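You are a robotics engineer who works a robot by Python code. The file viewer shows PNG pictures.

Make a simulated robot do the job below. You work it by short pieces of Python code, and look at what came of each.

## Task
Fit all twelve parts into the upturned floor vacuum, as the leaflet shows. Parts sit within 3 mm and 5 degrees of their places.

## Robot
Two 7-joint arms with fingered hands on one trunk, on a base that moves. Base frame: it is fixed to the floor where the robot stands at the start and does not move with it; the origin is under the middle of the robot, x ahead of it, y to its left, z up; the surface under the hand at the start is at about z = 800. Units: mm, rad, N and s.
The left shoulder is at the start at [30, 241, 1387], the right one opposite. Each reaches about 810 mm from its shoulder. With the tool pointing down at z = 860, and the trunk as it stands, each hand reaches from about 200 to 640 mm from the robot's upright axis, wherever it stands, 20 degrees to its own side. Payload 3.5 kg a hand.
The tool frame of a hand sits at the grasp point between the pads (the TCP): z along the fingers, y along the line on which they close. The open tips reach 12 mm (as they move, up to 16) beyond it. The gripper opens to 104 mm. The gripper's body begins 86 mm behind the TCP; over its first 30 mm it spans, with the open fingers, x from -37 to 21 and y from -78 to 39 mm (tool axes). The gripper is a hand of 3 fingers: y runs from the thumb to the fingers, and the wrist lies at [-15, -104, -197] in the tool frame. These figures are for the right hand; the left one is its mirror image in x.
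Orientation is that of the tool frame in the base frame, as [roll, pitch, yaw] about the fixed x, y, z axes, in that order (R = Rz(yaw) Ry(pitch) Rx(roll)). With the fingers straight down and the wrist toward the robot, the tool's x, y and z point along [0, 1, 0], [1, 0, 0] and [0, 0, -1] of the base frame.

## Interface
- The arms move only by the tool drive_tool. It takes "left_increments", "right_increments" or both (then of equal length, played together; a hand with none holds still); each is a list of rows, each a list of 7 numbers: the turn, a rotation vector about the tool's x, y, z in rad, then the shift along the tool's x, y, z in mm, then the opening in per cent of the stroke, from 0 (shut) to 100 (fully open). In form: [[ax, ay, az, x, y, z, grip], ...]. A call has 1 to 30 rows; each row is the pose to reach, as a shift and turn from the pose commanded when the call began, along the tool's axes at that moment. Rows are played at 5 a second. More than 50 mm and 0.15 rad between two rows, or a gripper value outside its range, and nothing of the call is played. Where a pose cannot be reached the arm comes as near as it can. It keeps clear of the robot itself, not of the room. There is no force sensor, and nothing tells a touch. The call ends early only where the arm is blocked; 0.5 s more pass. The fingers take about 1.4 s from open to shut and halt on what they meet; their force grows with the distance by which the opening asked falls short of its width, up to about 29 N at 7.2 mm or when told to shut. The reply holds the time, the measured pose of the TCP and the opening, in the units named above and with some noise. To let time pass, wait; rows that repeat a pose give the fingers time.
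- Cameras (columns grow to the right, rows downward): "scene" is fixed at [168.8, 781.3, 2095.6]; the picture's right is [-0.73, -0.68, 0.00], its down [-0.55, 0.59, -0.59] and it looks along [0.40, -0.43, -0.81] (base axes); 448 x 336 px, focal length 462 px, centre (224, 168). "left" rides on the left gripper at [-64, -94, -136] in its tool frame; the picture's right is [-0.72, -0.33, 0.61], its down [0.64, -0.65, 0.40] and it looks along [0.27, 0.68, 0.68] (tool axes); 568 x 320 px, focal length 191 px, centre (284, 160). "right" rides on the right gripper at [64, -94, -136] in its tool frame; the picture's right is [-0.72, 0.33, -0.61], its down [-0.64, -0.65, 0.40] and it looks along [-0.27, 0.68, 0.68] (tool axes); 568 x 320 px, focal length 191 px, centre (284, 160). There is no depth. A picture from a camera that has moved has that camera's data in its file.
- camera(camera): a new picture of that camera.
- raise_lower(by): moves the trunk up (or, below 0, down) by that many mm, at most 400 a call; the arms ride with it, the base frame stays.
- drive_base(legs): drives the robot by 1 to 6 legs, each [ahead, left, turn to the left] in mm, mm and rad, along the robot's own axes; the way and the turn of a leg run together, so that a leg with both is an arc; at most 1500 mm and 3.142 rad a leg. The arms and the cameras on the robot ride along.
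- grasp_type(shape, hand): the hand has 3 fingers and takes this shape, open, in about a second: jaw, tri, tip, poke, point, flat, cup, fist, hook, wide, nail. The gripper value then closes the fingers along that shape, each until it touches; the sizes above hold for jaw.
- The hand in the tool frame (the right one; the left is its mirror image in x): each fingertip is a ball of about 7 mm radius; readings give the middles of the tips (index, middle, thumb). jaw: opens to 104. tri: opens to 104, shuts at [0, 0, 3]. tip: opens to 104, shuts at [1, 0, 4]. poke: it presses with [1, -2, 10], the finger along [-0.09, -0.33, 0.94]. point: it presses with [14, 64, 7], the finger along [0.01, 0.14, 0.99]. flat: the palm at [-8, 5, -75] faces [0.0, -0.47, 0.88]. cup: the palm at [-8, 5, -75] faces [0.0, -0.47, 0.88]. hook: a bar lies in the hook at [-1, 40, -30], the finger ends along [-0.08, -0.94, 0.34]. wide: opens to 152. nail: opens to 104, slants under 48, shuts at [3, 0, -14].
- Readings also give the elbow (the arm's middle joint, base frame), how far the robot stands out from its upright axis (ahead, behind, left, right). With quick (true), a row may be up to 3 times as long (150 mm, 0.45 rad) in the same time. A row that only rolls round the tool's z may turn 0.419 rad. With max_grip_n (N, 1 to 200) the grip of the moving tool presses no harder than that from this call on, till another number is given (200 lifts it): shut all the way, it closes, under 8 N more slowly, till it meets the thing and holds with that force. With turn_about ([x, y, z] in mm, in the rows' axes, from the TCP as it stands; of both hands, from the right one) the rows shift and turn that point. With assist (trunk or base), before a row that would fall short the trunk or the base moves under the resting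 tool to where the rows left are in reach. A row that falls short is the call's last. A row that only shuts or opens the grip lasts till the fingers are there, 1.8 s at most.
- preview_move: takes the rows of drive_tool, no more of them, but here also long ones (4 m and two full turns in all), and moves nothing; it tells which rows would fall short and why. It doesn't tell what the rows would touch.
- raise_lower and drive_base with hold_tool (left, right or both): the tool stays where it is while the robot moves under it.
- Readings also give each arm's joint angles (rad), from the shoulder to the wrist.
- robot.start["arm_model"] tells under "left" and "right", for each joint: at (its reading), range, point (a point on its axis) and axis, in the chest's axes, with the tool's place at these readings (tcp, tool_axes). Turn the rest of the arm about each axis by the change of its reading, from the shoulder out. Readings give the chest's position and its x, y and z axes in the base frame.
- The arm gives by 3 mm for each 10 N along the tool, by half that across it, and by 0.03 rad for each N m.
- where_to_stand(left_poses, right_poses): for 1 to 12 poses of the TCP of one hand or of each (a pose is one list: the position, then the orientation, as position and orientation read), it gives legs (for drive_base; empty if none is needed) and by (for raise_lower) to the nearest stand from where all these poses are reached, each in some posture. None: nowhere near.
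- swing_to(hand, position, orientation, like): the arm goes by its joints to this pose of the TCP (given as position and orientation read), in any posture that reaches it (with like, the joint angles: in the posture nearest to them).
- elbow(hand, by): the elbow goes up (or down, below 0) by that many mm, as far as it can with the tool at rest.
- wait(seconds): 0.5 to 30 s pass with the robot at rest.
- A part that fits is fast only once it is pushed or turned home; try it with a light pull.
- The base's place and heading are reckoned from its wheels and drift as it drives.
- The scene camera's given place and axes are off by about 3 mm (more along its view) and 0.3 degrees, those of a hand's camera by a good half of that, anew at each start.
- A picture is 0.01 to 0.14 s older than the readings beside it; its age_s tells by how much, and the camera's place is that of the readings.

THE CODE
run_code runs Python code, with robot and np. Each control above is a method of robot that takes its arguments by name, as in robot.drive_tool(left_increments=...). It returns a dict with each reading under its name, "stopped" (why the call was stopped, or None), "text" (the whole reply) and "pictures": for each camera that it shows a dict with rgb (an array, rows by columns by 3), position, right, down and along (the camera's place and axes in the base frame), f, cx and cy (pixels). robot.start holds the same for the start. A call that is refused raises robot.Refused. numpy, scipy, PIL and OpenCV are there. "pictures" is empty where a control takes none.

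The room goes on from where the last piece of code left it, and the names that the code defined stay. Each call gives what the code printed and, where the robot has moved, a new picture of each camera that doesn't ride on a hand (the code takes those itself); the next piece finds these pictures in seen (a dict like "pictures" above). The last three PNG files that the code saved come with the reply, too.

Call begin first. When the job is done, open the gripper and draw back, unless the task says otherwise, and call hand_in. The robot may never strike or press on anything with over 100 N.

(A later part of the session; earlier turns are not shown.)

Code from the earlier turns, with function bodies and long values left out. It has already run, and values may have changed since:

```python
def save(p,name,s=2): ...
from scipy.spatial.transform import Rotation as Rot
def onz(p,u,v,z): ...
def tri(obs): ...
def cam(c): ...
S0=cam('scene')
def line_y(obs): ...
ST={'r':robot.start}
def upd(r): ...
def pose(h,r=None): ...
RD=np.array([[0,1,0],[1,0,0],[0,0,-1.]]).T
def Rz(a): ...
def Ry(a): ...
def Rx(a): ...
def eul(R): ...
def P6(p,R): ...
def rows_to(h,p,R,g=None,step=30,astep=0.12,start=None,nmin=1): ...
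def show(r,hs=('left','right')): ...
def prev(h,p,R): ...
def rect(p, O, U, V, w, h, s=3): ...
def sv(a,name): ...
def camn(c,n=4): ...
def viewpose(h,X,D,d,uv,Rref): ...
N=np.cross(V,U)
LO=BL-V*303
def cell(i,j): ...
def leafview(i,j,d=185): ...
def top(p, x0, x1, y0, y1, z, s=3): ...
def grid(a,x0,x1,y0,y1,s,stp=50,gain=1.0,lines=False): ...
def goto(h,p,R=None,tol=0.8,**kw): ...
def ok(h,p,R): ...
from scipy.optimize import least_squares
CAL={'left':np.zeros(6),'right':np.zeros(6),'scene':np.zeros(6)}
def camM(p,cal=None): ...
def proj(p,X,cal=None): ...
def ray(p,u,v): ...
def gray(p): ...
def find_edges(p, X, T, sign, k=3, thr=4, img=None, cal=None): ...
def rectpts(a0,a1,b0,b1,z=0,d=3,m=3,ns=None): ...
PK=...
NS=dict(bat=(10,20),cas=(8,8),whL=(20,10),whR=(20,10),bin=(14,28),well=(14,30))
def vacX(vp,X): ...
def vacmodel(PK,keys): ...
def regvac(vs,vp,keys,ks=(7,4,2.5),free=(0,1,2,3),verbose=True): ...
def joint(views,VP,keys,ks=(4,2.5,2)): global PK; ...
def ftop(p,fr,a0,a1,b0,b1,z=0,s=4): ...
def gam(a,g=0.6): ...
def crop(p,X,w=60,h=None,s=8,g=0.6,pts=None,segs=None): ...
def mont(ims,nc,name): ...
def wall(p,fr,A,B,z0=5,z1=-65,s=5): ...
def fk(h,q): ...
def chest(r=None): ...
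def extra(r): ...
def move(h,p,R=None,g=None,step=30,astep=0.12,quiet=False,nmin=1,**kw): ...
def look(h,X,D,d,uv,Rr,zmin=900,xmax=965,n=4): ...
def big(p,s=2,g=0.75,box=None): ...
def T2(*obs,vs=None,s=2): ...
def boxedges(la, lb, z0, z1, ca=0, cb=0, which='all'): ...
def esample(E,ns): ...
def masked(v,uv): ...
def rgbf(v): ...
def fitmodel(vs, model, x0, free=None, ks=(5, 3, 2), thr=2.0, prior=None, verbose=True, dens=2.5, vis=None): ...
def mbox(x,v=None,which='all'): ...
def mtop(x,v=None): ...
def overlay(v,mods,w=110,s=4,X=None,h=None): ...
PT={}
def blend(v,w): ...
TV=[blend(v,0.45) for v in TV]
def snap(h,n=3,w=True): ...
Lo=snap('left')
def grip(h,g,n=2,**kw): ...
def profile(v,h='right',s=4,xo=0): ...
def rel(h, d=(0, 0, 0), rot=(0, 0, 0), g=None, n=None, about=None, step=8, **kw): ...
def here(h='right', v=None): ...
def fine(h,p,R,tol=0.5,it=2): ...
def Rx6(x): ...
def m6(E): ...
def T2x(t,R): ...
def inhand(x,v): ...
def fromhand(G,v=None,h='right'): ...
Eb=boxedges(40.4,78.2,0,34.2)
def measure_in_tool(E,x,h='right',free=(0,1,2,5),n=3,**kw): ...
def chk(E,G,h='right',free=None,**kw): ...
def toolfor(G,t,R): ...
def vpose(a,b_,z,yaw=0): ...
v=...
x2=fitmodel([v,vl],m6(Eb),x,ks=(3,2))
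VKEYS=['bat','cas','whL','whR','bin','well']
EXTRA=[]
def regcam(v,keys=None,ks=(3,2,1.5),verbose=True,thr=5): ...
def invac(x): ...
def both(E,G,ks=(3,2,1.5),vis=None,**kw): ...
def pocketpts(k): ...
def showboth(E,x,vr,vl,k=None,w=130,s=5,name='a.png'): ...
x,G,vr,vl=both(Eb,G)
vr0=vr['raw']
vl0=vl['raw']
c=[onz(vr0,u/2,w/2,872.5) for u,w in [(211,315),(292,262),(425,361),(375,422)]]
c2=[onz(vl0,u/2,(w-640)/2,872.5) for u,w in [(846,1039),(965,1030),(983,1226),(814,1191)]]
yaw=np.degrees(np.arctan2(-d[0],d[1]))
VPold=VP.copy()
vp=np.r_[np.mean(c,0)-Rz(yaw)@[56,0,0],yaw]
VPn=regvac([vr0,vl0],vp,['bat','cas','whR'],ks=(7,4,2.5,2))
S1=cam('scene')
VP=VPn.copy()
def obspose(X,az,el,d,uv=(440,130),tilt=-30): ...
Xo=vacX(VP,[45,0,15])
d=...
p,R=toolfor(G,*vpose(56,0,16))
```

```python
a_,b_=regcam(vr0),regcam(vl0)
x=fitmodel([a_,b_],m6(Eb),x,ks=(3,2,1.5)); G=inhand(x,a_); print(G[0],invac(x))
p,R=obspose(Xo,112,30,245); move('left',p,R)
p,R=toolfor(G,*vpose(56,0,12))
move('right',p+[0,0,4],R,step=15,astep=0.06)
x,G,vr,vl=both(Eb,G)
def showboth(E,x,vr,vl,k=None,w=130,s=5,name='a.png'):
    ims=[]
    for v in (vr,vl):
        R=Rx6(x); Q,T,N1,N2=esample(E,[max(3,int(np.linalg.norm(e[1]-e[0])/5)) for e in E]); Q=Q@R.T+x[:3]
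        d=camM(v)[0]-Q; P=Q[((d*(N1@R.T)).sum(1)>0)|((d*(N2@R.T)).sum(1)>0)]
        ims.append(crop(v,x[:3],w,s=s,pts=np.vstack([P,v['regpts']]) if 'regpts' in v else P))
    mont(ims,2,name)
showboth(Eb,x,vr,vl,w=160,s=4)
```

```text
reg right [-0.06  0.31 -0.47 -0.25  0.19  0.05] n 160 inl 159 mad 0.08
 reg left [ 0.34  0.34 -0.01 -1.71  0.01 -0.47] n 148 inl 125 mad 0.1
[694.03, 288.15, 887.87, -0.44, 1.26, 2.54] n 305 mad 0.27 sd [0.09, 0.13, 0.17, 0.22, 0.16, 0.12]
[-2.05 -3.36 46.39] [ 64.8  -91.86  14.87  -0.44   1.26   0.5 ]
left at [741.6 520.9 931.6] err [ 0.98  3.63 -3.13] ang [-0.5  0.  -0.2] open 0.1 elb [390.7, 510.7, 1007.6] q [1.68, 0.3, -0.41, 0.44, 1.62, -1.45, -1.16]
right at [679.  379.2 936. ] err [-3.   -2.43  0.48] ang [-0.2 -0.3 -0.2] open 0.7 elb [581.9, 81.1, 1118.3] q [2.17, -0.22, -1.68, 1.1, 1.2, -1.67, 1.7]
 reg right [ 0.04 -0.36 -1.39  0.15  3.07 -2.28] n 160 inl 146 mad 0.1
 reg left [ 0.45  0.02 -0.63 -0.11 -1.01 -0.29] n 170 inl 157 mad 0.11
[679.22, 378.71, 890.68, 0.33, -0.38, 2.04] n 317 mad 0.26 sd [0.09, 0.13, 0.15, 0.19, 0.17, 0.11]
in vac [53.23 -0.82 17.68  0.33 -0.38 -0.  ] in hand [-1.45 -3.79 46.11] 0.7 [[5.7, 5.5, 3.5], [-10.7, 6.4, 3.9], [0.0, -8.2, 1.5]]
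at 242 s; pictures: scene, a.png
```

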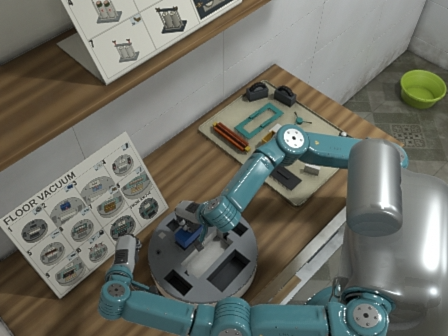

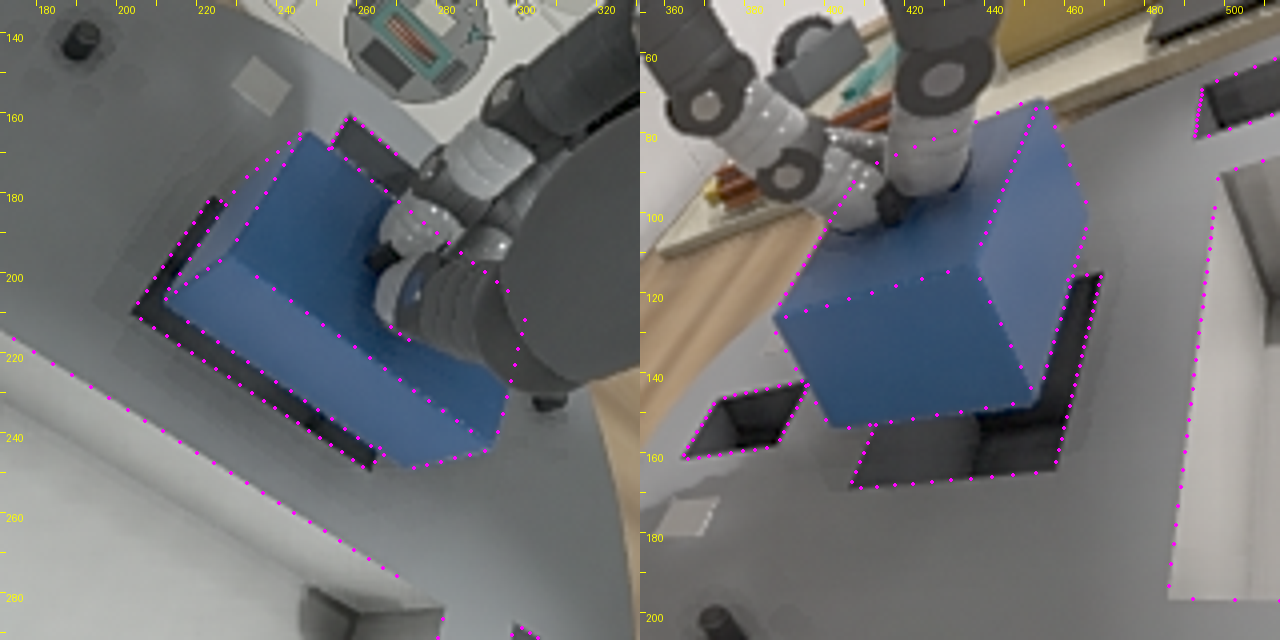

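```python
def mdim(x,v=None): return boxedges(x[6],x[7],0,x[8]),Rx6(x),np.array(x[:3])
xd=fitmodel([vr,vl],mdim,np.r_[x,40.4,78.2,34.2],ks=(2,1.5)); print(invac(xd[:6]))
def correct(x,a,b_,z,yaw=0,gain=1.0,rot=True,step=4,rx=0,ry=0):
    t,R=vpose(a,b_,z,yaw); R=R@Ry(ry)@Rx(rx); rv=np.degrees(Rot.from_matrix(R@Rx6(x).T).as_rotvec())*(1 if rot else 0)
    rv=np.where(np.abs(rv)<0.15,0,rv)
    d=t-x[:3]; d[:2]*=gain
    rel('right',d,rv*gain,about=x[:3],step=step)
correct(x,56,0,7)
x,G,vr,vl=both(Eb,G)
correct(x,56,0,3)
x,G,vr,vl=both(Eb,G)
xd=fitmodel([vr,vl],mdim,np.r_[x,40.4,78.2,34.2],ks=(2,1.5)); print(invac(xd[:6]))
showboth(Eb,x,vr,vl,w=110,s=6)
```

```text
[679.05, 378.9, 890.4, 0.01, -1.32, 1.86, 39.56, 77.7, 35.36] n 321 mad 0.24 sd [0.13, 0.15, 0.2, 0.22, 0.23, 0.13, 0.16, 0.3, 0.24]
[53.06 -0.63 17.4   0.01 -1.32 -0.18]
 reg right [-0.76  0.05 -0.77  0.12  3.73 -2.82] n 148 inl 123 mad 0.07
 reg left [ 0.44 -0.24 -0.61  0.   -2.12 -1.12] n 158 inl 140 mad 0.11
[682.16, 380.83, 880.37, 0.26, 0.07, 2.05] n 315 mad 0.25 sd [0.1, 0.13, 0.16, 0.24, 0.18, 0.11]
in vac [56.24  1.19  7.37  0.26  0.07  0.  ] in hand [-1.62 -3.8  46.21] 0.7 [[5.7, 5.5, 3.5], [-10.7, 6.4, 3.9], [0.0, -8.2, 1.5]]
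 reg right [-1.28 -0.18 -0.25  0.03  3.44 -1.43] n 152 inl 121 mad 0.11
 reg left [ 0.46 -0.39 -0.72  0.01 -2.4  -0.77] n 157 inl 131 mad 0.14
[681.37, 378.95, 875.58, -0.35, 0.48, 1.93] n 311 mad 0.34 sd [0.11, 0.14, 0.16, 0.21, 0.19, 0.12]
in vac [55.38 -0.67  2.58 -0.35  0.48 -0.11] in hand [-1.48 -3.84 46.1 ] 0.7 [[5.7, 5.5, 3.5], [-10.7, 6.4, 3.9], [0.0, -8.2, 1.5]]
[680.97, 379.24, 875.68, -0.62, -0.24, 1.81, 39.31, 77.56, 34.95] n 310 mad 0.21 sd [0.13, 0.16, 0.19, 0.21, 0.22, 0.13, 0.17, 0.32, 0.21]
[54.99 -0.36  2.68 -0.62 -0.24 -0.23]
at 245 s; pictures: scene, a.png
```

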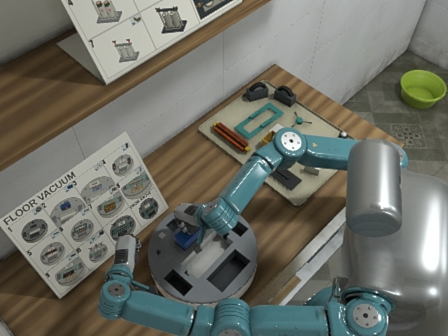

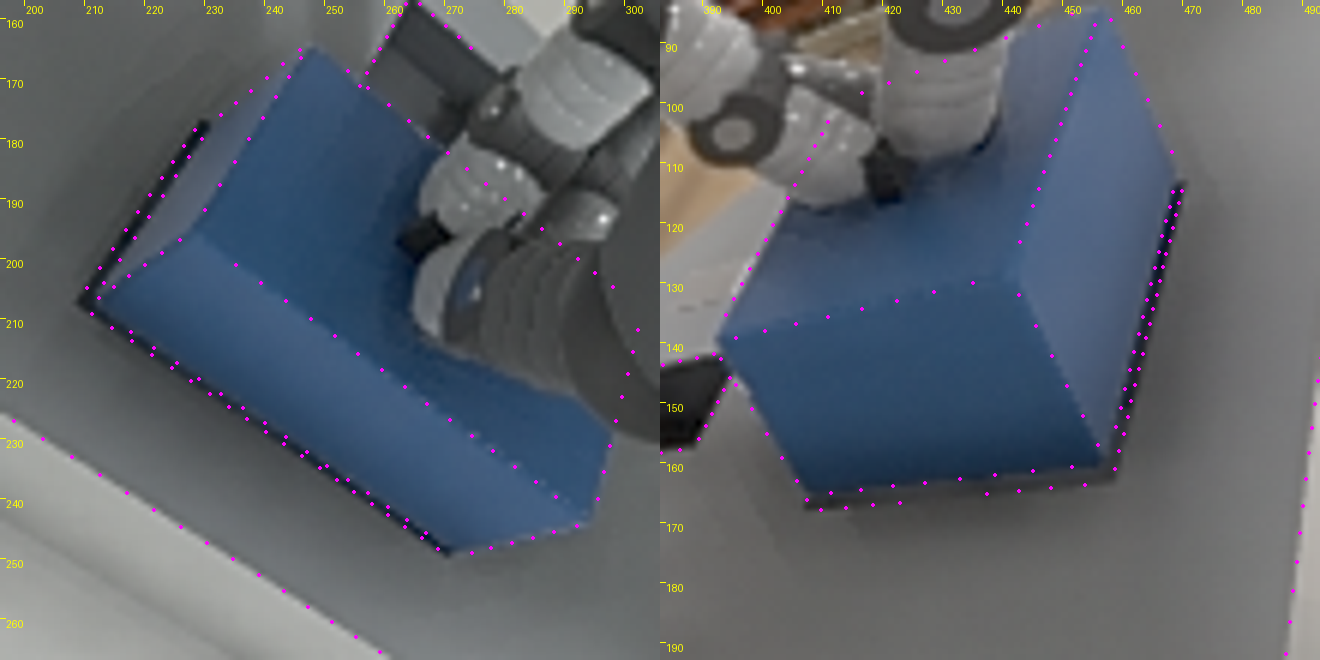

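```python
Eb=boxedges(39.4,77.6,0,35.0)
x=xd[:6]; G=inhand(x,vr)
def above(v,X): return X[:,2]>VP[2]+0.8
correct(x,56,0,1.8,gain=0.8)
x,G,vr,vl=both(Eb,G)
e=invac(x)
if abs(e[0]-56)<0.7 and abs(e[1])<0.7:
    rel('right',(0,0,-4.5),step=1.5)
    x,G,vr,vl=both(Eb,G,vis=above)
showboth(Eb,x,vr,vl,w=110,s=6)
```

```text
reg right [ 0.02 -0.02 -1.22 -0.02  1.94 -0.91] n 146 inl 122 mad 0.14
 reg left [ 0.14 -0.37 -0.33  0.11 -2.39 -0.99] n 156 inl 138 mad 0.14
[682.51, 379.82, 874.84, -0.28, -0.17, 2.18] n 316 mad 0.22 sd [0.09, 0.12, 0.14, 0.18, 0.19, 0.11]
in vac [56.56  0.17  1.84 -0.28 -0.17  0.14] in hand [-1.44 -4.17 46.12] 0.7 [[5.7, 5.5, 3.5], [-10.7, 6.4, 3.9], [0.0, -8.2, 1.5]]
 reg right [-0.29 -0.2  -0.49  0.09  0.55 -2.57] n 137 inl 106 mad 0.1
 reg left [ 0.12 -0.34 -0.25  0.26 -2.08 -0.92] n 142 inl 134 mad 0.11
[681.32, 380.45, 869.69, 0.15, 0.41, 2.16] n 222 mad 0.23 sd [0.14, 0.17, 0.14, 0.21, 0.24, 0.11]
in vac [55.39  0.84 -3.31  0.15  0.41  0.12] in hand [-1.22 -4.96 46.34] 0.7 [[5.7, 5.5, 3.5], [-10.7, 6.4, 3.9], [0.0, -8.2, 1.5]]
at 247 s; pictures: scene, a.png
```

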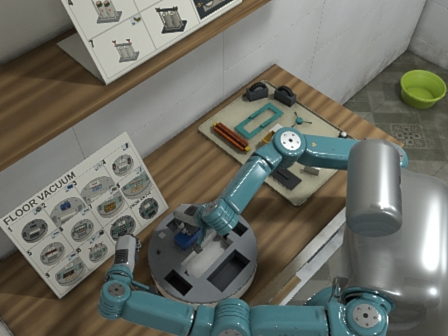

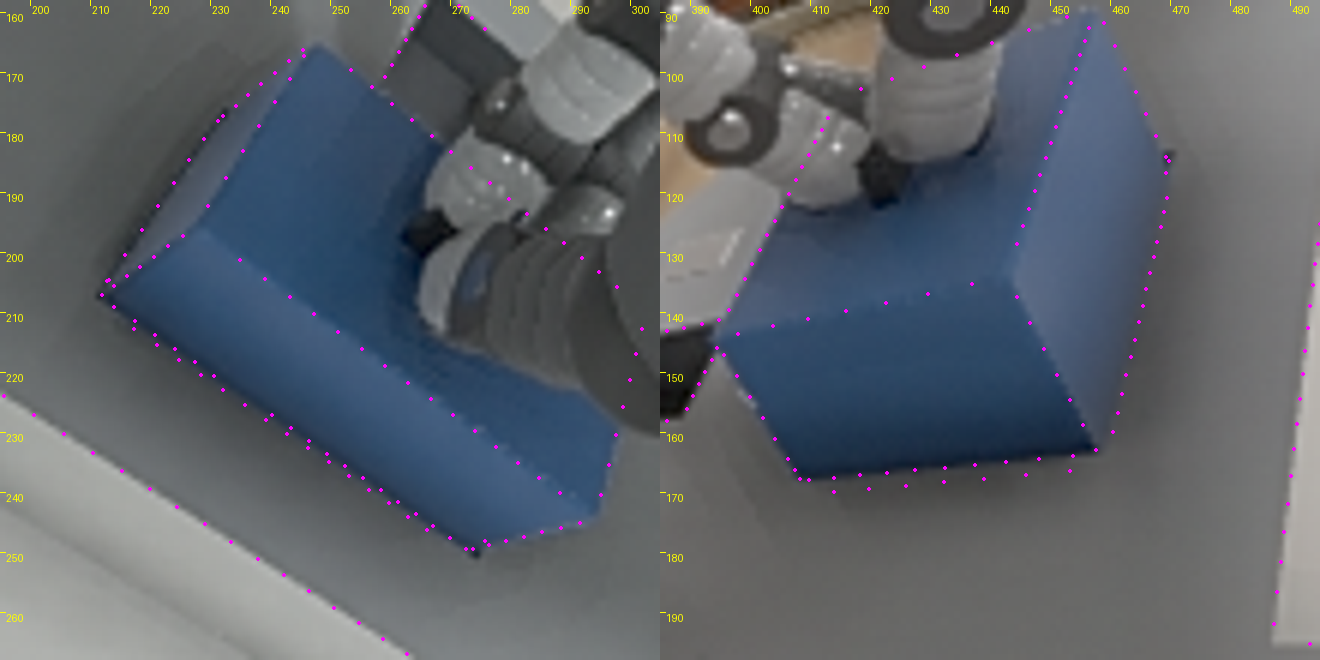

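```python
rel('right',Rz(VP[3])@[0.4,-0.5,-12],step=3)
x,G,vr,vl=both(Eb,G,vis=above)
e=invac(x)
rel('right',Rz(VP[3])@[(56-e[0])*0.6,-e[1]*0.6,-30-e[2]],step=3)
x,G,vr,vl=both(Eb,G,vis=above)
e=invac(x)
rel('right',Rz(VP[3])@[0,0,-41.5-e[2]],step=3)
vr=regcam(snap('right'));vl=regcam(snap('left',w=False)); x=fromhand(G,vr); print(invac(x),ST['r']['right_fingertips'])
showboth(Eb,x,vr,vl,w=110,s=6)
```

```text
reg right [-1.43  0.29 -0.52  0.11  3.6  -1.88] n 135 inl 102 mad 0.08
 reg left [ 0.17 -0.35 -0.29  0.31 -2.17 -0.8 ] n 148 inl 137 mad 0.11
[680.53, 380.05, 856.66, -0.28, 2.75, 2.11] n 196 mad 0.27 sd [0.21, 0.19, 0.18, 0.25, 0.34, 0.15]
in vac [ 54.59   0.46 -16.34  -0.28   2.75   0.07] in hand [-1.26 -6.85 46.29] 0.6 [[5.7, 5.5, 3.5], [-10.7, 6.4, 3.9], [0.0, -8.2, 1.5]]
 reg right [-0.99  0.17 -1.16  0.1   6.   -1.7 ] n 133 inl 99 mad 0.09
 reg left [-0.11 -0.08 -0.34  0.31 -2.07 -0.93] n 151 inl 140 mad 0.1
[680.88, 379.99, 844.07, 0.31, 1.49, 2.54] n 152 mad 0.2 sd [0.29, 0.27, 0.22, 0.26, 0.35, 0.23]
in vac [ 54.94   0.39 -28.93   0.31   1.49   0.5 ] in hand [-0.92 -6.43 47.  ] 0.6 [[5.7, 5.5, 3.5], [-11.9, 4.6, 4.5], [0.4, -9.4, 3.3]]
 reg right [-0.34  0.21 -1.09  1.06 -0.13 -0.9 ] n 145 inl 122 mad 0.1
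 reg left [-0.08 -0.15 -0.43  0.22 -2.54 -0.9 ] n 179 inl 156 mad 0.11
[ 55.05   0.71 -40.76   0.44   1.69   0.66] [[5.6, 4.0, 4.4], [-11.9, 4.6, 4.5], [0.4, -9.4, 3.3]]
at 253 s; pictures: scene, a.png
```

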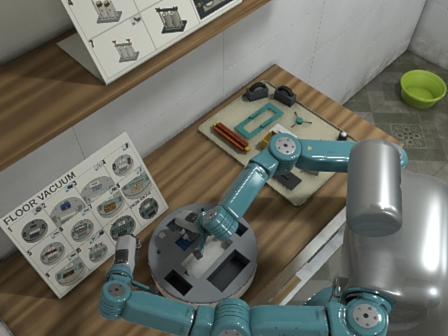

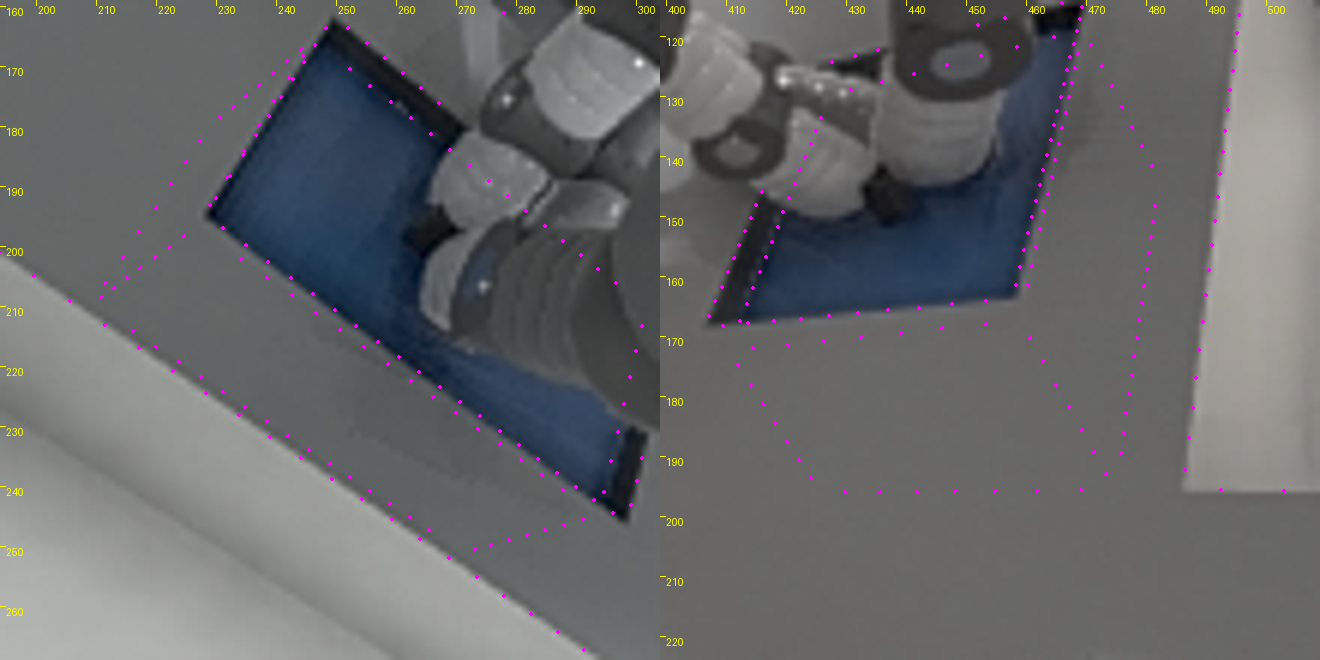

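```python
rel('right',Rz(VP[3])@[-2,0,-2],step=2)
r=grip('right',6); print(r['right_opening'],r['right_fingertips'])
rel('right',(0,0,30),step=6)
vr=regcam(snap('right'));vl=regcam(snap('left',w=False))
def wallpts(k,z): return vacX(VP,rectpts(*PK[k],z=z,d=4,m=0)[0])
tabE=boxedges(3.5,23.5,35,44.6,which='nobot')
xt=fitmodel([vr,vl],m6(tabE),np.r_[vacX(VP,[56,0,-47]),0,0,VP[3]],free=[0,1,2],ks=(3,2),dens=1.5,vis=lambda v,X:X[:,2]>X[:,2].max()-1); print(invac(xt))
showboth(tabE,xt+[0,0,0,0,0,0],vr,vl,w=110,s=6)
mont([overlay(v,[(m6(tabE),xt)],w=100,s=6) for v in (vr,vl)],2,'a.png')
```

```text
5.4 [[6.3, 9.8, 4.1], [-10.8, 8.8, 4.6], [-0.3, -11.4, 3.2]]
 reg right [-0.91  0.75 -0.78  0.32  1.99 -1.08] n 161 inl 150 mad 0.13
 reg left [-0.01 -0.08 -0.42  0.26 -2.67 -0.98] n 187 inl 174 mad 0.1
[681.67, 380.9, 827.25, 0.0, 0.0, 2.04] n 78 mad 0.12 sd [0.3, 0.47, 0.47]
[ 55.75   1.28 -45.75   0.     0.     0.  ]
at 257 s; pictures: scene, a.png
```

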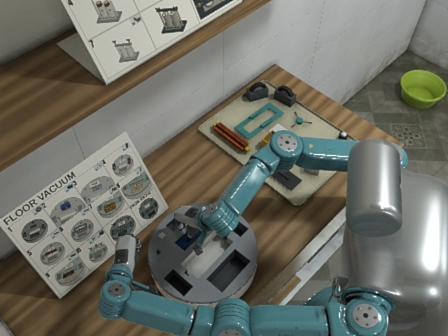

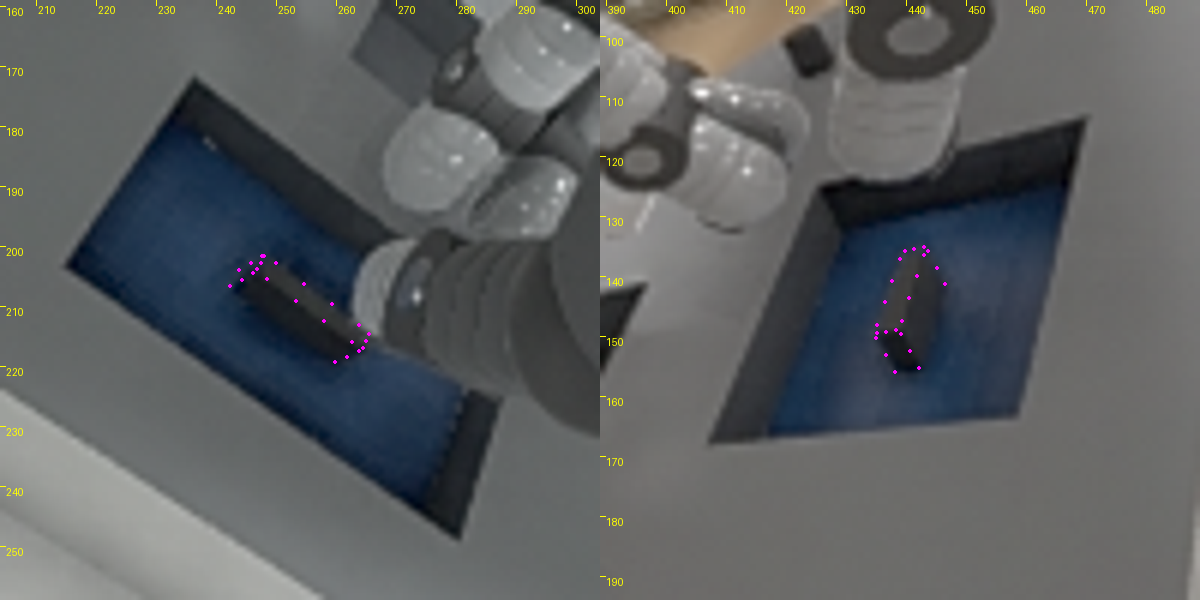

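```python
rel('right',(0,0,30),step=15)
r=upd(robot.grasp_type(shape='poke',hand='right')); print(r['right_opening'],r['right_fingertips'])
def press(a,b_,z,over=4.0,yaw=0,h='right',hover=10,up=15,R=None,log=True):
    R=Rz(VP[3]+yaw)@RD if R is None else R
    tip=np.array(ST['r'][h+'_fingertips'][0])
    X=vacX(VP,[a,b_,z+7.5]); p=X-R@tip
    goto(h,p+[0,0,hover],R)
    v=regcam(snap(h,1),verbose=False); tp,tR=here(h,v); c=tp+tR@tip
    rel(h,X-c-[0,0,over],step=3)
    v=regcam(snap(h,2),verbose=False); tp,tR=here(h,v); c=tp+tR@np.array(ST['r'][h+'_fingertips'][0])
    if log: print('tip bottom at',Rz(VP[3]).T@(c-VP[:3])-[0,0,7.5],'asked',z-over,'tip',ST['r'][h+'_fingertips'][0])
    vl=snap('left',2,w=False)
    rel(h,(0,0,up+over),step=10)
    return v,vl
v,vl=press(55.8,1,-1.2,over=4.5)
mont([crop(q,vacX(VP,[56,0,0]),w=100,s=6) for q in (v,vl)],2,'a.png')
rel('right',(0,0,15),step=15)
vr=regcam(snap('right'));vl=regcam(snap('left',w=False))
xt=fitmodel([vr,vl],m6(tabE),xt,free=[0,1,2],ks=(3,2),dens=1.5,vis=lambda v,X:X[:,2]>X[:,2].max()-1); print(invac(xt))
mont([overlay(v,[(m6(tabE),xt)],w=100,s=6) for v in (vr,vl)],2,'b.png')
```

```text
0.2 [[2.5, 3.7, 3.5], [-8.8, -4.1, -42.0], [11.4, 1.3, -38.0]]
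tip bottom at [50.93  1.47 -3.08] asked -5.7 tip [2.8, -1.2, 2.9]
 reg right [-0.4  -0.46 -0.52 -0.07  1.37 -1.76] n 178 inl 166 mad 0.11
 reg left [-0.05 -0.05 -0.4   0.26 -2.52 -1.27] n 191 inl 180 mad 0.11
[681.7, 380.29, 827.1, 0.0, 0.0, 2.04] n 77 mad 0.1 sd [0.26, 0.36, 0.43]
[ 55.76   0.66 -45.9    0.     0.     0.  ]
at 266 s; pictures: scene, a.png, b.png
```

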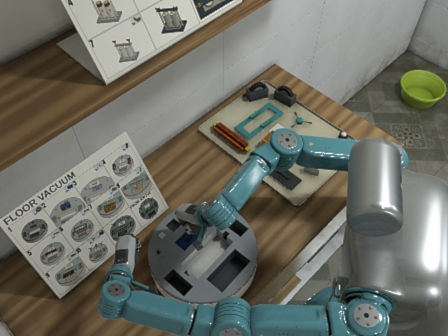

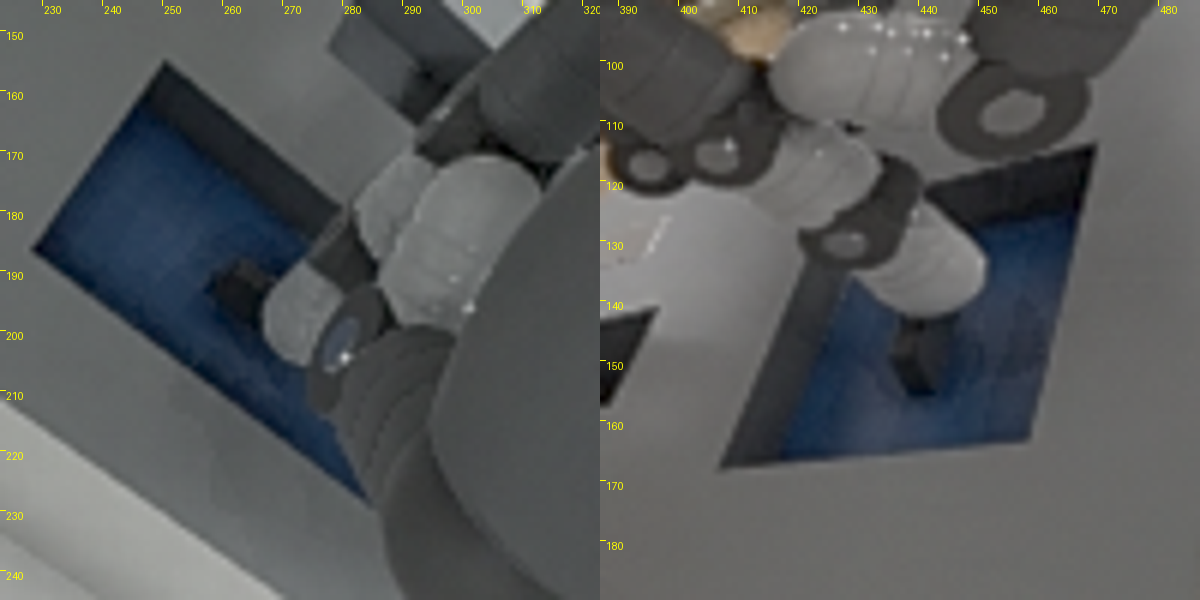

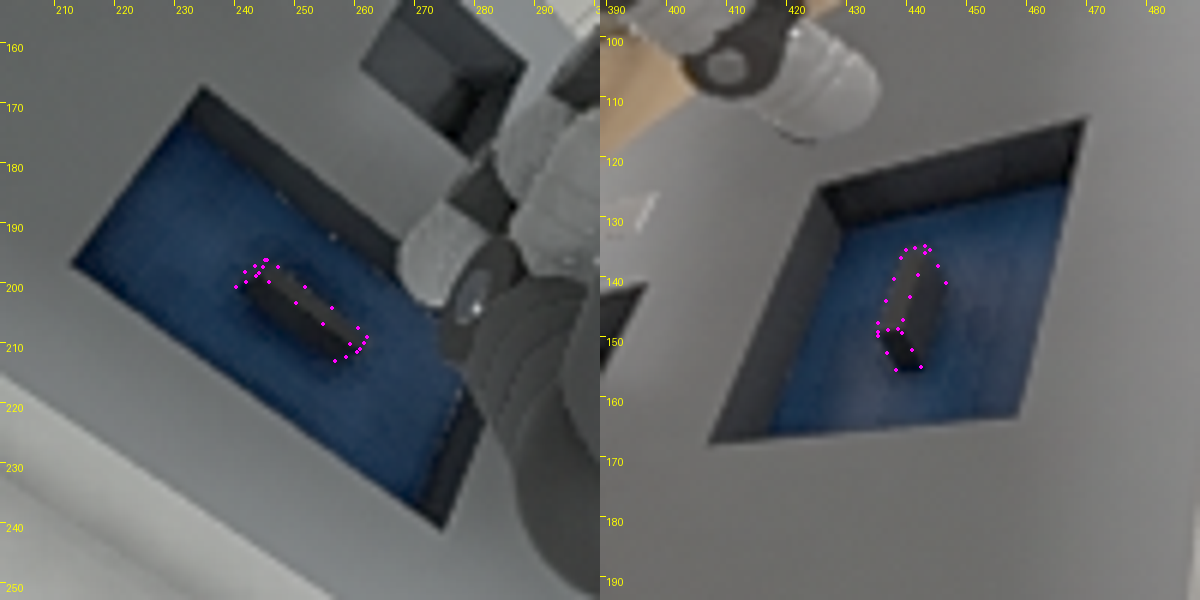

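```python
print(ST['r']['right_fingertips'])
v,vl=press(58,0.7,-1.2,over=8)
rel('right',(0,0,15),step=15)
vr=regcam(snap('right'));vl=regcam(snap('left',w=False))
xt=fitmodel([vr,vl],m6(tabE),xt,free=[0,1,2],ks=(3,2),dens=1.5,vis=lambda v,X:X[:,2]>X[:,2].max()-1); print(invac(xt))
rel('right',(0,-30,30),step=20)
upd(robot.grasp_type(shape='jaw',hand='right')); grip('right',25,max_grip_n=200)
for k,vs in (('cov',(3,4,6,7,8,10,11,12)),):
    PT[k]=fitmodel([TV[i] for i in vs],mtop,PT[k],free=[0,1,2,3,4,6],ks=(2,1.5))
    PT[k+'h']=fitmodel([TV[i] for i in vs],mtop,PT[k+'h'],free=[0,1,3,4,6],ks=(2,1.5))
c=PT['cov']; print(prev('right',(c[0],c[1],870),Rz(c[2])@RD))
```

```text
[[1.9, 1.5, 2.6], [-10.2, -3.5, -47.2], [6.2, -2.7, -40.9]]
tip bottom at [55.32  1.81 -5.68] asked -9.2 tip [2.9, -2.1, 2.5]
 reg right [-1.26 -0.07 -0.88  0.23  2.35 -1.83] n 168 inl 154 mad 0.11
 reg left [ 0.36 -0.32 -1.02  0.15 -2.36 -1.07] n 191 inl 178 mad 0.09
[681.7, 380.0, 826.78, 0.0, 0.0, 2.04] n 79 mad 0.1 sd [0.28, 0.42, 0.46]
[ 55.75   0.37 -46.22   0.     0.     0.  ]
[762.33, -168.93, 89.42, 51.89, 92.39, 807.0, 812.16] n 660 mad 0.22 sd [0.09, 0.05, 0.11, 0.1, 0.14, 0.13]
[762.46, -169.17, 89.0, 11.35, 35.49, 810.0, 820.67] n 220 mad 0.21 sd [0.15, 0.08, 0.14, 0.28, 0.16]
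every row is in reach
right fingertips at the last pose, as now bent (base frame): [[753.0, -149.0, 868.0], [770.0, -149.0, 868.0], [759.0, -190.0, 869.0]]
at 277 s; pictures: scene
```

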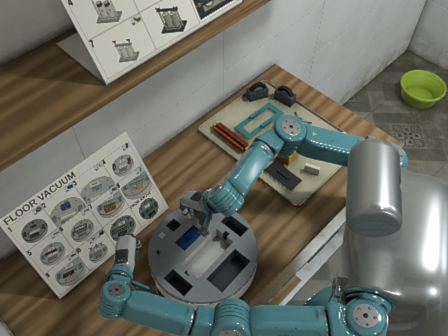

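```python
Rc=Rz(c[2]-180)@RD
move('right',(780,100,970),Rz(-10)@RD,quiet=True)
print(prev('right',(c[0],c[1],900),Rc)); print(prev('right',(c[0],c[1],824),Rc))
```

```text
every row is in reach
right fingertips at the last pose, as now bent (base frame): [[767.0, -191.0, 898.0], [750.0, -191.0, 898.0], [761.0, -150.0, 898.0]]
every row is in reach
right fingertips at the last pose, as now bent (base frame): [[767.0, -192.0, 822.0], [750.0, -191.0, 822.0], [761.0, -151.0, 822.0]]
at 279 s; pictures: scene
```

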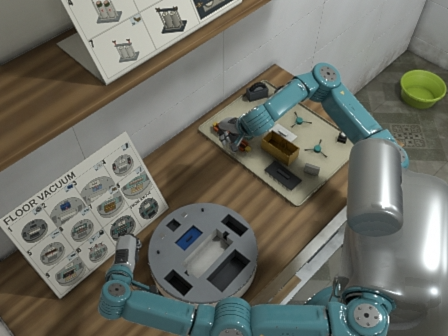

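```python
grip('right',18)
move('right',(c[0],c[1]-3,920),Rc); goto('right',(c[0]+2.2,c[1]-2,868),Rc,quiet=False)
Ec=boxedges(51.9,92.4,4.4,7.4,which='top')+boxedges(11.3,35.5,7.4,15.9,which='top')
xc=np.array([c[0],c[1],804.7,0,0,c[2]-180])
xc,G,v=measure_in_tool(Ec,xc,free=(0,1,5)); print(G[0])
mont([big(v,2),overlay(v,[(m6(Ec),xc)],w=140,s=4)],1,'a.png')
```

```text
right at [ 761.9 -175.2  920.3] err [-0.43 -3.27  0.3 ] ang [ 0.  -0.2 -0.3] open 18.4 elb [592.5, -305.7, 1141.8] q [2.74, 1.1, -2.38, 1.89, 1.59, -2.02, 2.61]
right at [ 763.4 -171.4  868.5] err [-1.13 -0.47  0.5 ] ang [-0.2 -0.1  0.3] open 18.4 elb [603.8, -298.3, 1117.1] q [2.59, 1.12, -2.37, 1.93, 1.52, -1.93, 2.67]
[761.45, -168.69, 804.7, 0.0, 0.0, -90.88] n 129 mad 0.17 sd [0.1, 0.1, 0.35]
[-3.66 -1.96 63.13]
at 285 s; pictures: scene, a.png
```

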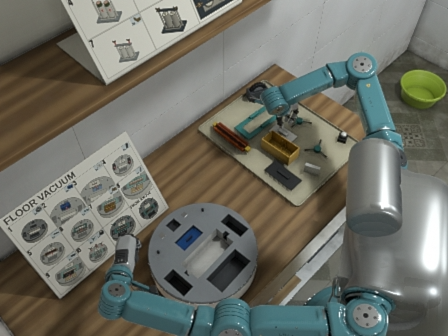

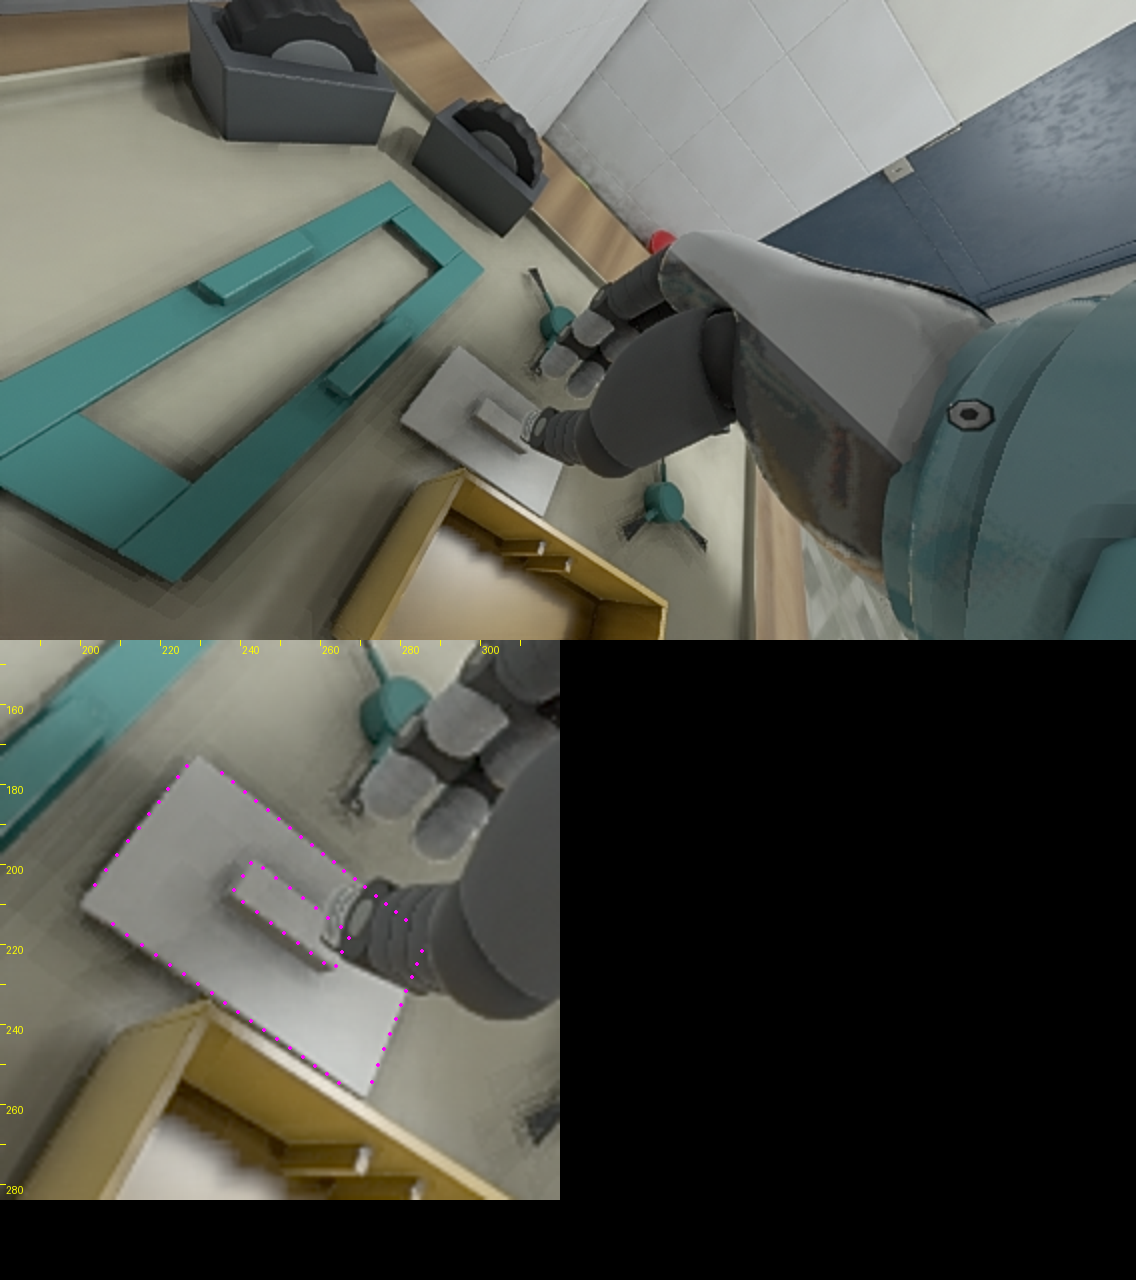

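```python
def approach(E,x,gx,gy,gz,yawoff=0,h='right',free=(0,1,5),step=6,align=True,**kw):
    # bring the part's origin to (gx,gy,gz) in the tool frame, fingers straight down
    x,G,v=measure_in_tool(E,x,h,free=free,verbose=False,**kw)
    tp,tR=here(h,v); R=Rz(x[5]+yawoff)@RD
    rv=np.degrees(Rot.from_matrix(R@tR.T).as_rotvec()); rv=np.where(np.abs(rv)<0.3,0,rv)*align
    print(' was',G[0],'x',x)
    rel(h,x[:3]-R@[gx,gy,gz]-tp,rv,step=step); return x
xc=approach(Ec,xc,-2.3,-0.5,32)
xc=approach(Ec,xc,-2.3,-0.5,24,step=4)
xc=approach(Ec,xc,-2.3,-0.5,17.5,step=3)
xc,G,v=measure_in_tool(Ec,xc,free=(0,1,5)); print(G[0],ST['r']['right_fingertips'])
r=grip('right',7.5); print(r['right_opening'],r['right_fingertips'])
xc,G,v1=measure_in_tool(Ec,xc,free=(0,1,5)); print(G[0])
rel('right',(0,0,8),step=3)
G2,x,v2=chk(Ec,G); upd(robot.wait(seconds=3)); G2,x,v2=chk(Ec,G)
mont([overlay(v1,[(m6(Ec),xc)],w=130,s=5),overlay(v2,[(m6(Ec),fromhand(G,v2))],w=130,s=5)],2,'a.png')
```

```text
was [-3.73 -1.98 63.18] x [ 761.47 -168.7   804.7     0.      0.    -90.94]
 was [-1.97 -1.06 32.97] x [ 761.27 -169.35  804.7     0.      0.    -88.65]
 was [-2.79 -0.96 22.41] x [ 762.71 -169.43  804.7     0.      0.    -89.22]
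[761.45, -169.86, 804.7, 0.0, 0.0, -88.87] n 72 mad 0.26 sd [0.15, 0.12, 0.24]
[-3.04 -0.26 20.33] [[6.7, 16.1, 3.3], [-10.8, 15.8, 4.6], [0.1, -17.1, 3.4]]
10.6 [[5.4, 10.8, 2.5], [-9.5, 10.8, 2.5], [-0.9, -10.8, 1.8]]
[761.82, -171.58, 804.7, 0.0, 0.0, -90.86] n 64 mad 0.14 sd [0.1, 0.13, 0.21]
[-3.14  0.67 19.59]
in hand [-1.18  0.59 17.89] d [ 1.97 -0.07 -1.69] rot [-1.64 -2.04 -1.31] 10.6 [[4.5, 11.4, 2.5], [-11.0, 11.2, 3.1], [-0.2, -11.4, 2.5]]
in hand [-1.4   1.7  19.34] d [ 1.74  1.03 -0.25] rot [-6.32 -2.65 -1.56] 8.8 [[6.4, 11.4, 3.7], [-11.0, 11.2, 3.1], [-0.3, -11.5, 3.4]]
at 297 s; pictures: scene, a.png
```

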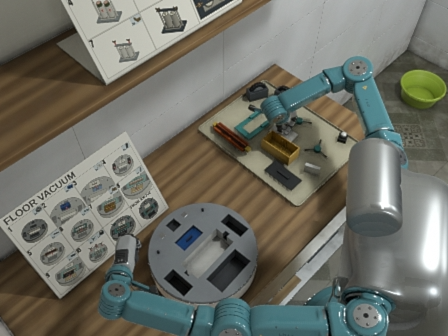

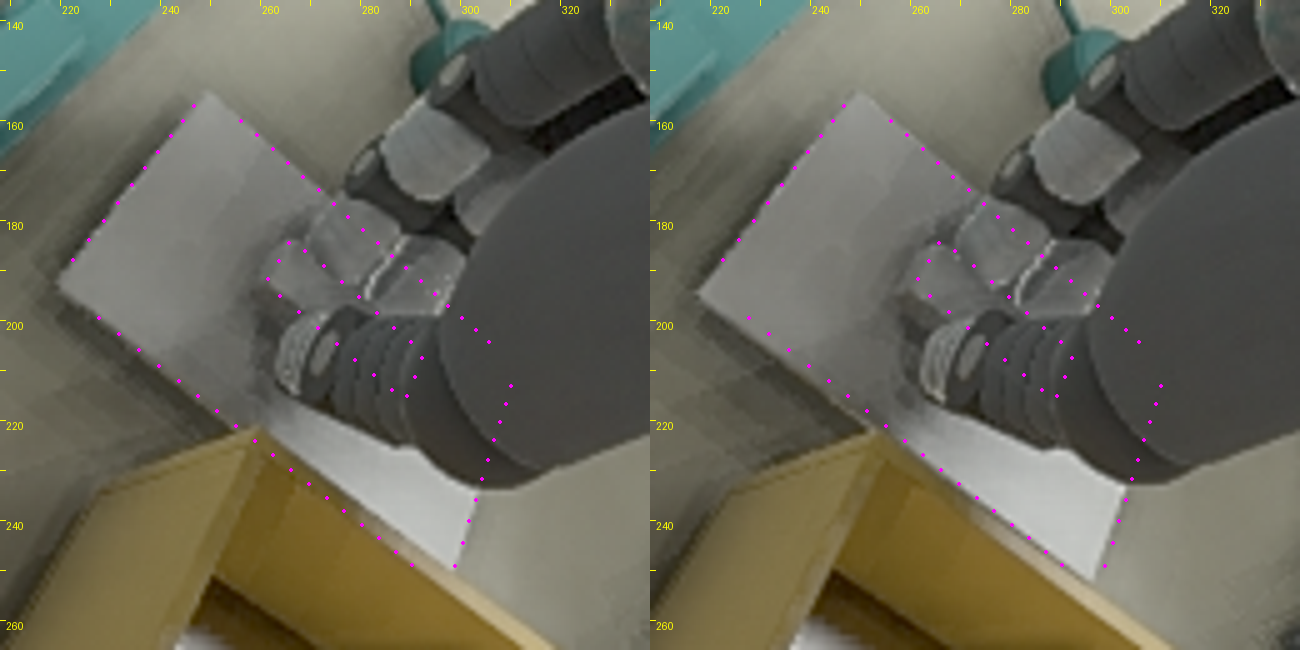

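```python
rel('right',(0,-3,12),step=4); G2,x,v3=chk(Ec,G,free=[0,1,5])
assert np.linalg.norm(G2[0]-G[0])<3
rel('right',(0,-3,55),step=10); G2,x,v4=chk(Ec,G,free=[0,1,5])
assert np.linalg.norm(G2[0]-G[0])<3
G=G2
p,R=toolfor(G,*vpose(56,0,25)); print(p)
move('right',(790,20,935),Rz(-40)@RD,step=20,astep=0.08)
G2,x,v5=chk(Ec,G,free=[0,1,5])
mont([overlay(q,[(m6(Ec),fromhand(G,q))],w=130,s=5) for q in (v4,v5)],2,'a.png')
```

```text
in hand [-2.41 -0.71 19.58] d [ 0.73 -1.38 -0.  ] rot [ 0.01  0.01 -2.22] 8.7 [[6.5, 11.1, 4.5], [-11.0, 11.2, 3.1], [-0.3, -11.5, 3.4]]
in hand [-5.06  0.51 19.58] d [-1.92 -0.15 -0.01] rot [ 0.    0.   -0.21] 6.3 [[6.5, 11.1, 4.5], [-10.9, 11.1, 4.2], [-0.3, -11.5, 3.4]]
[681.03 384.58 917.6 ]
right at [789.7  20.2 936.8] err [-0.3  0.2  1.8] ang [-0.4  0.1  0.2] open 6.3 elb [633.0, -188.3, 1174.6] q [2.53, 0.71, -2.11, 1.86, 1.48, -1.73, 2.13]
in hand [-5.41 -0.63 19.58] d [-0.34 -1.15 -0.  ] rot [ 0.02 -0.01  4.1 ] 6.3 [[6.5, 11.1, 4.5], [-10.9, 11.1, 4.2], [-0.3, -11.5, 3.4]]
at 304 s; pictures: scene, a.png
```

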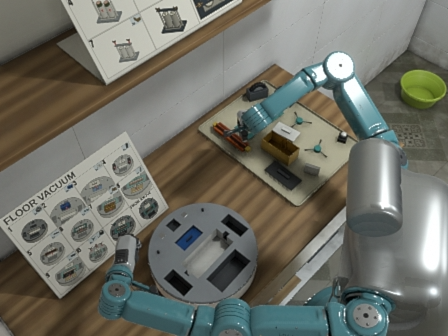

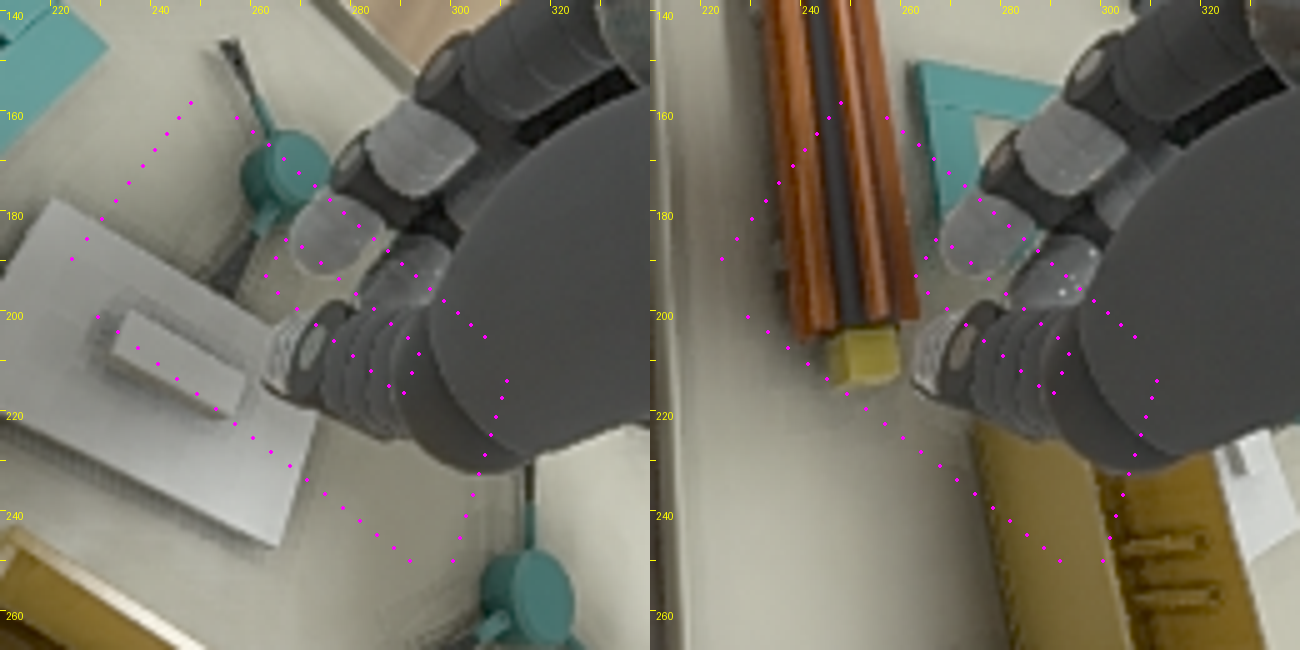

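```python
CV=[]
for X,D,d,uv,Rr in [((760,-170,815),(0.4,0.1,-1),240,(150,140),Rz(0)@RD),((760,-170,815),(0.1,0.45,-1),240,(150,150),Rz(50)@RD)]:
    v=look('right',X,D,d,uv,Rr,zmin=890)
    if v: CV.append(v)
grid(top(CV[1],640,920,-340,-40,812,3),640,920,-340,-40,3,stp=20,gain=1.3).save('a.png')
mont([big(v,2,box=(0,0,330,320)) for v in CV],2,'b.png')
```

```text
view [ 752.1  -280.72  906.29] [-176.    9.   87.] elb [453.8, -406.6, 976.6]
view [ 848.31 -243.23  896.26] [-178.    2.  140.] elb [526.4, -382.5, 1037.0]
at 310 s; pictures: scene, a.png, b.png
```

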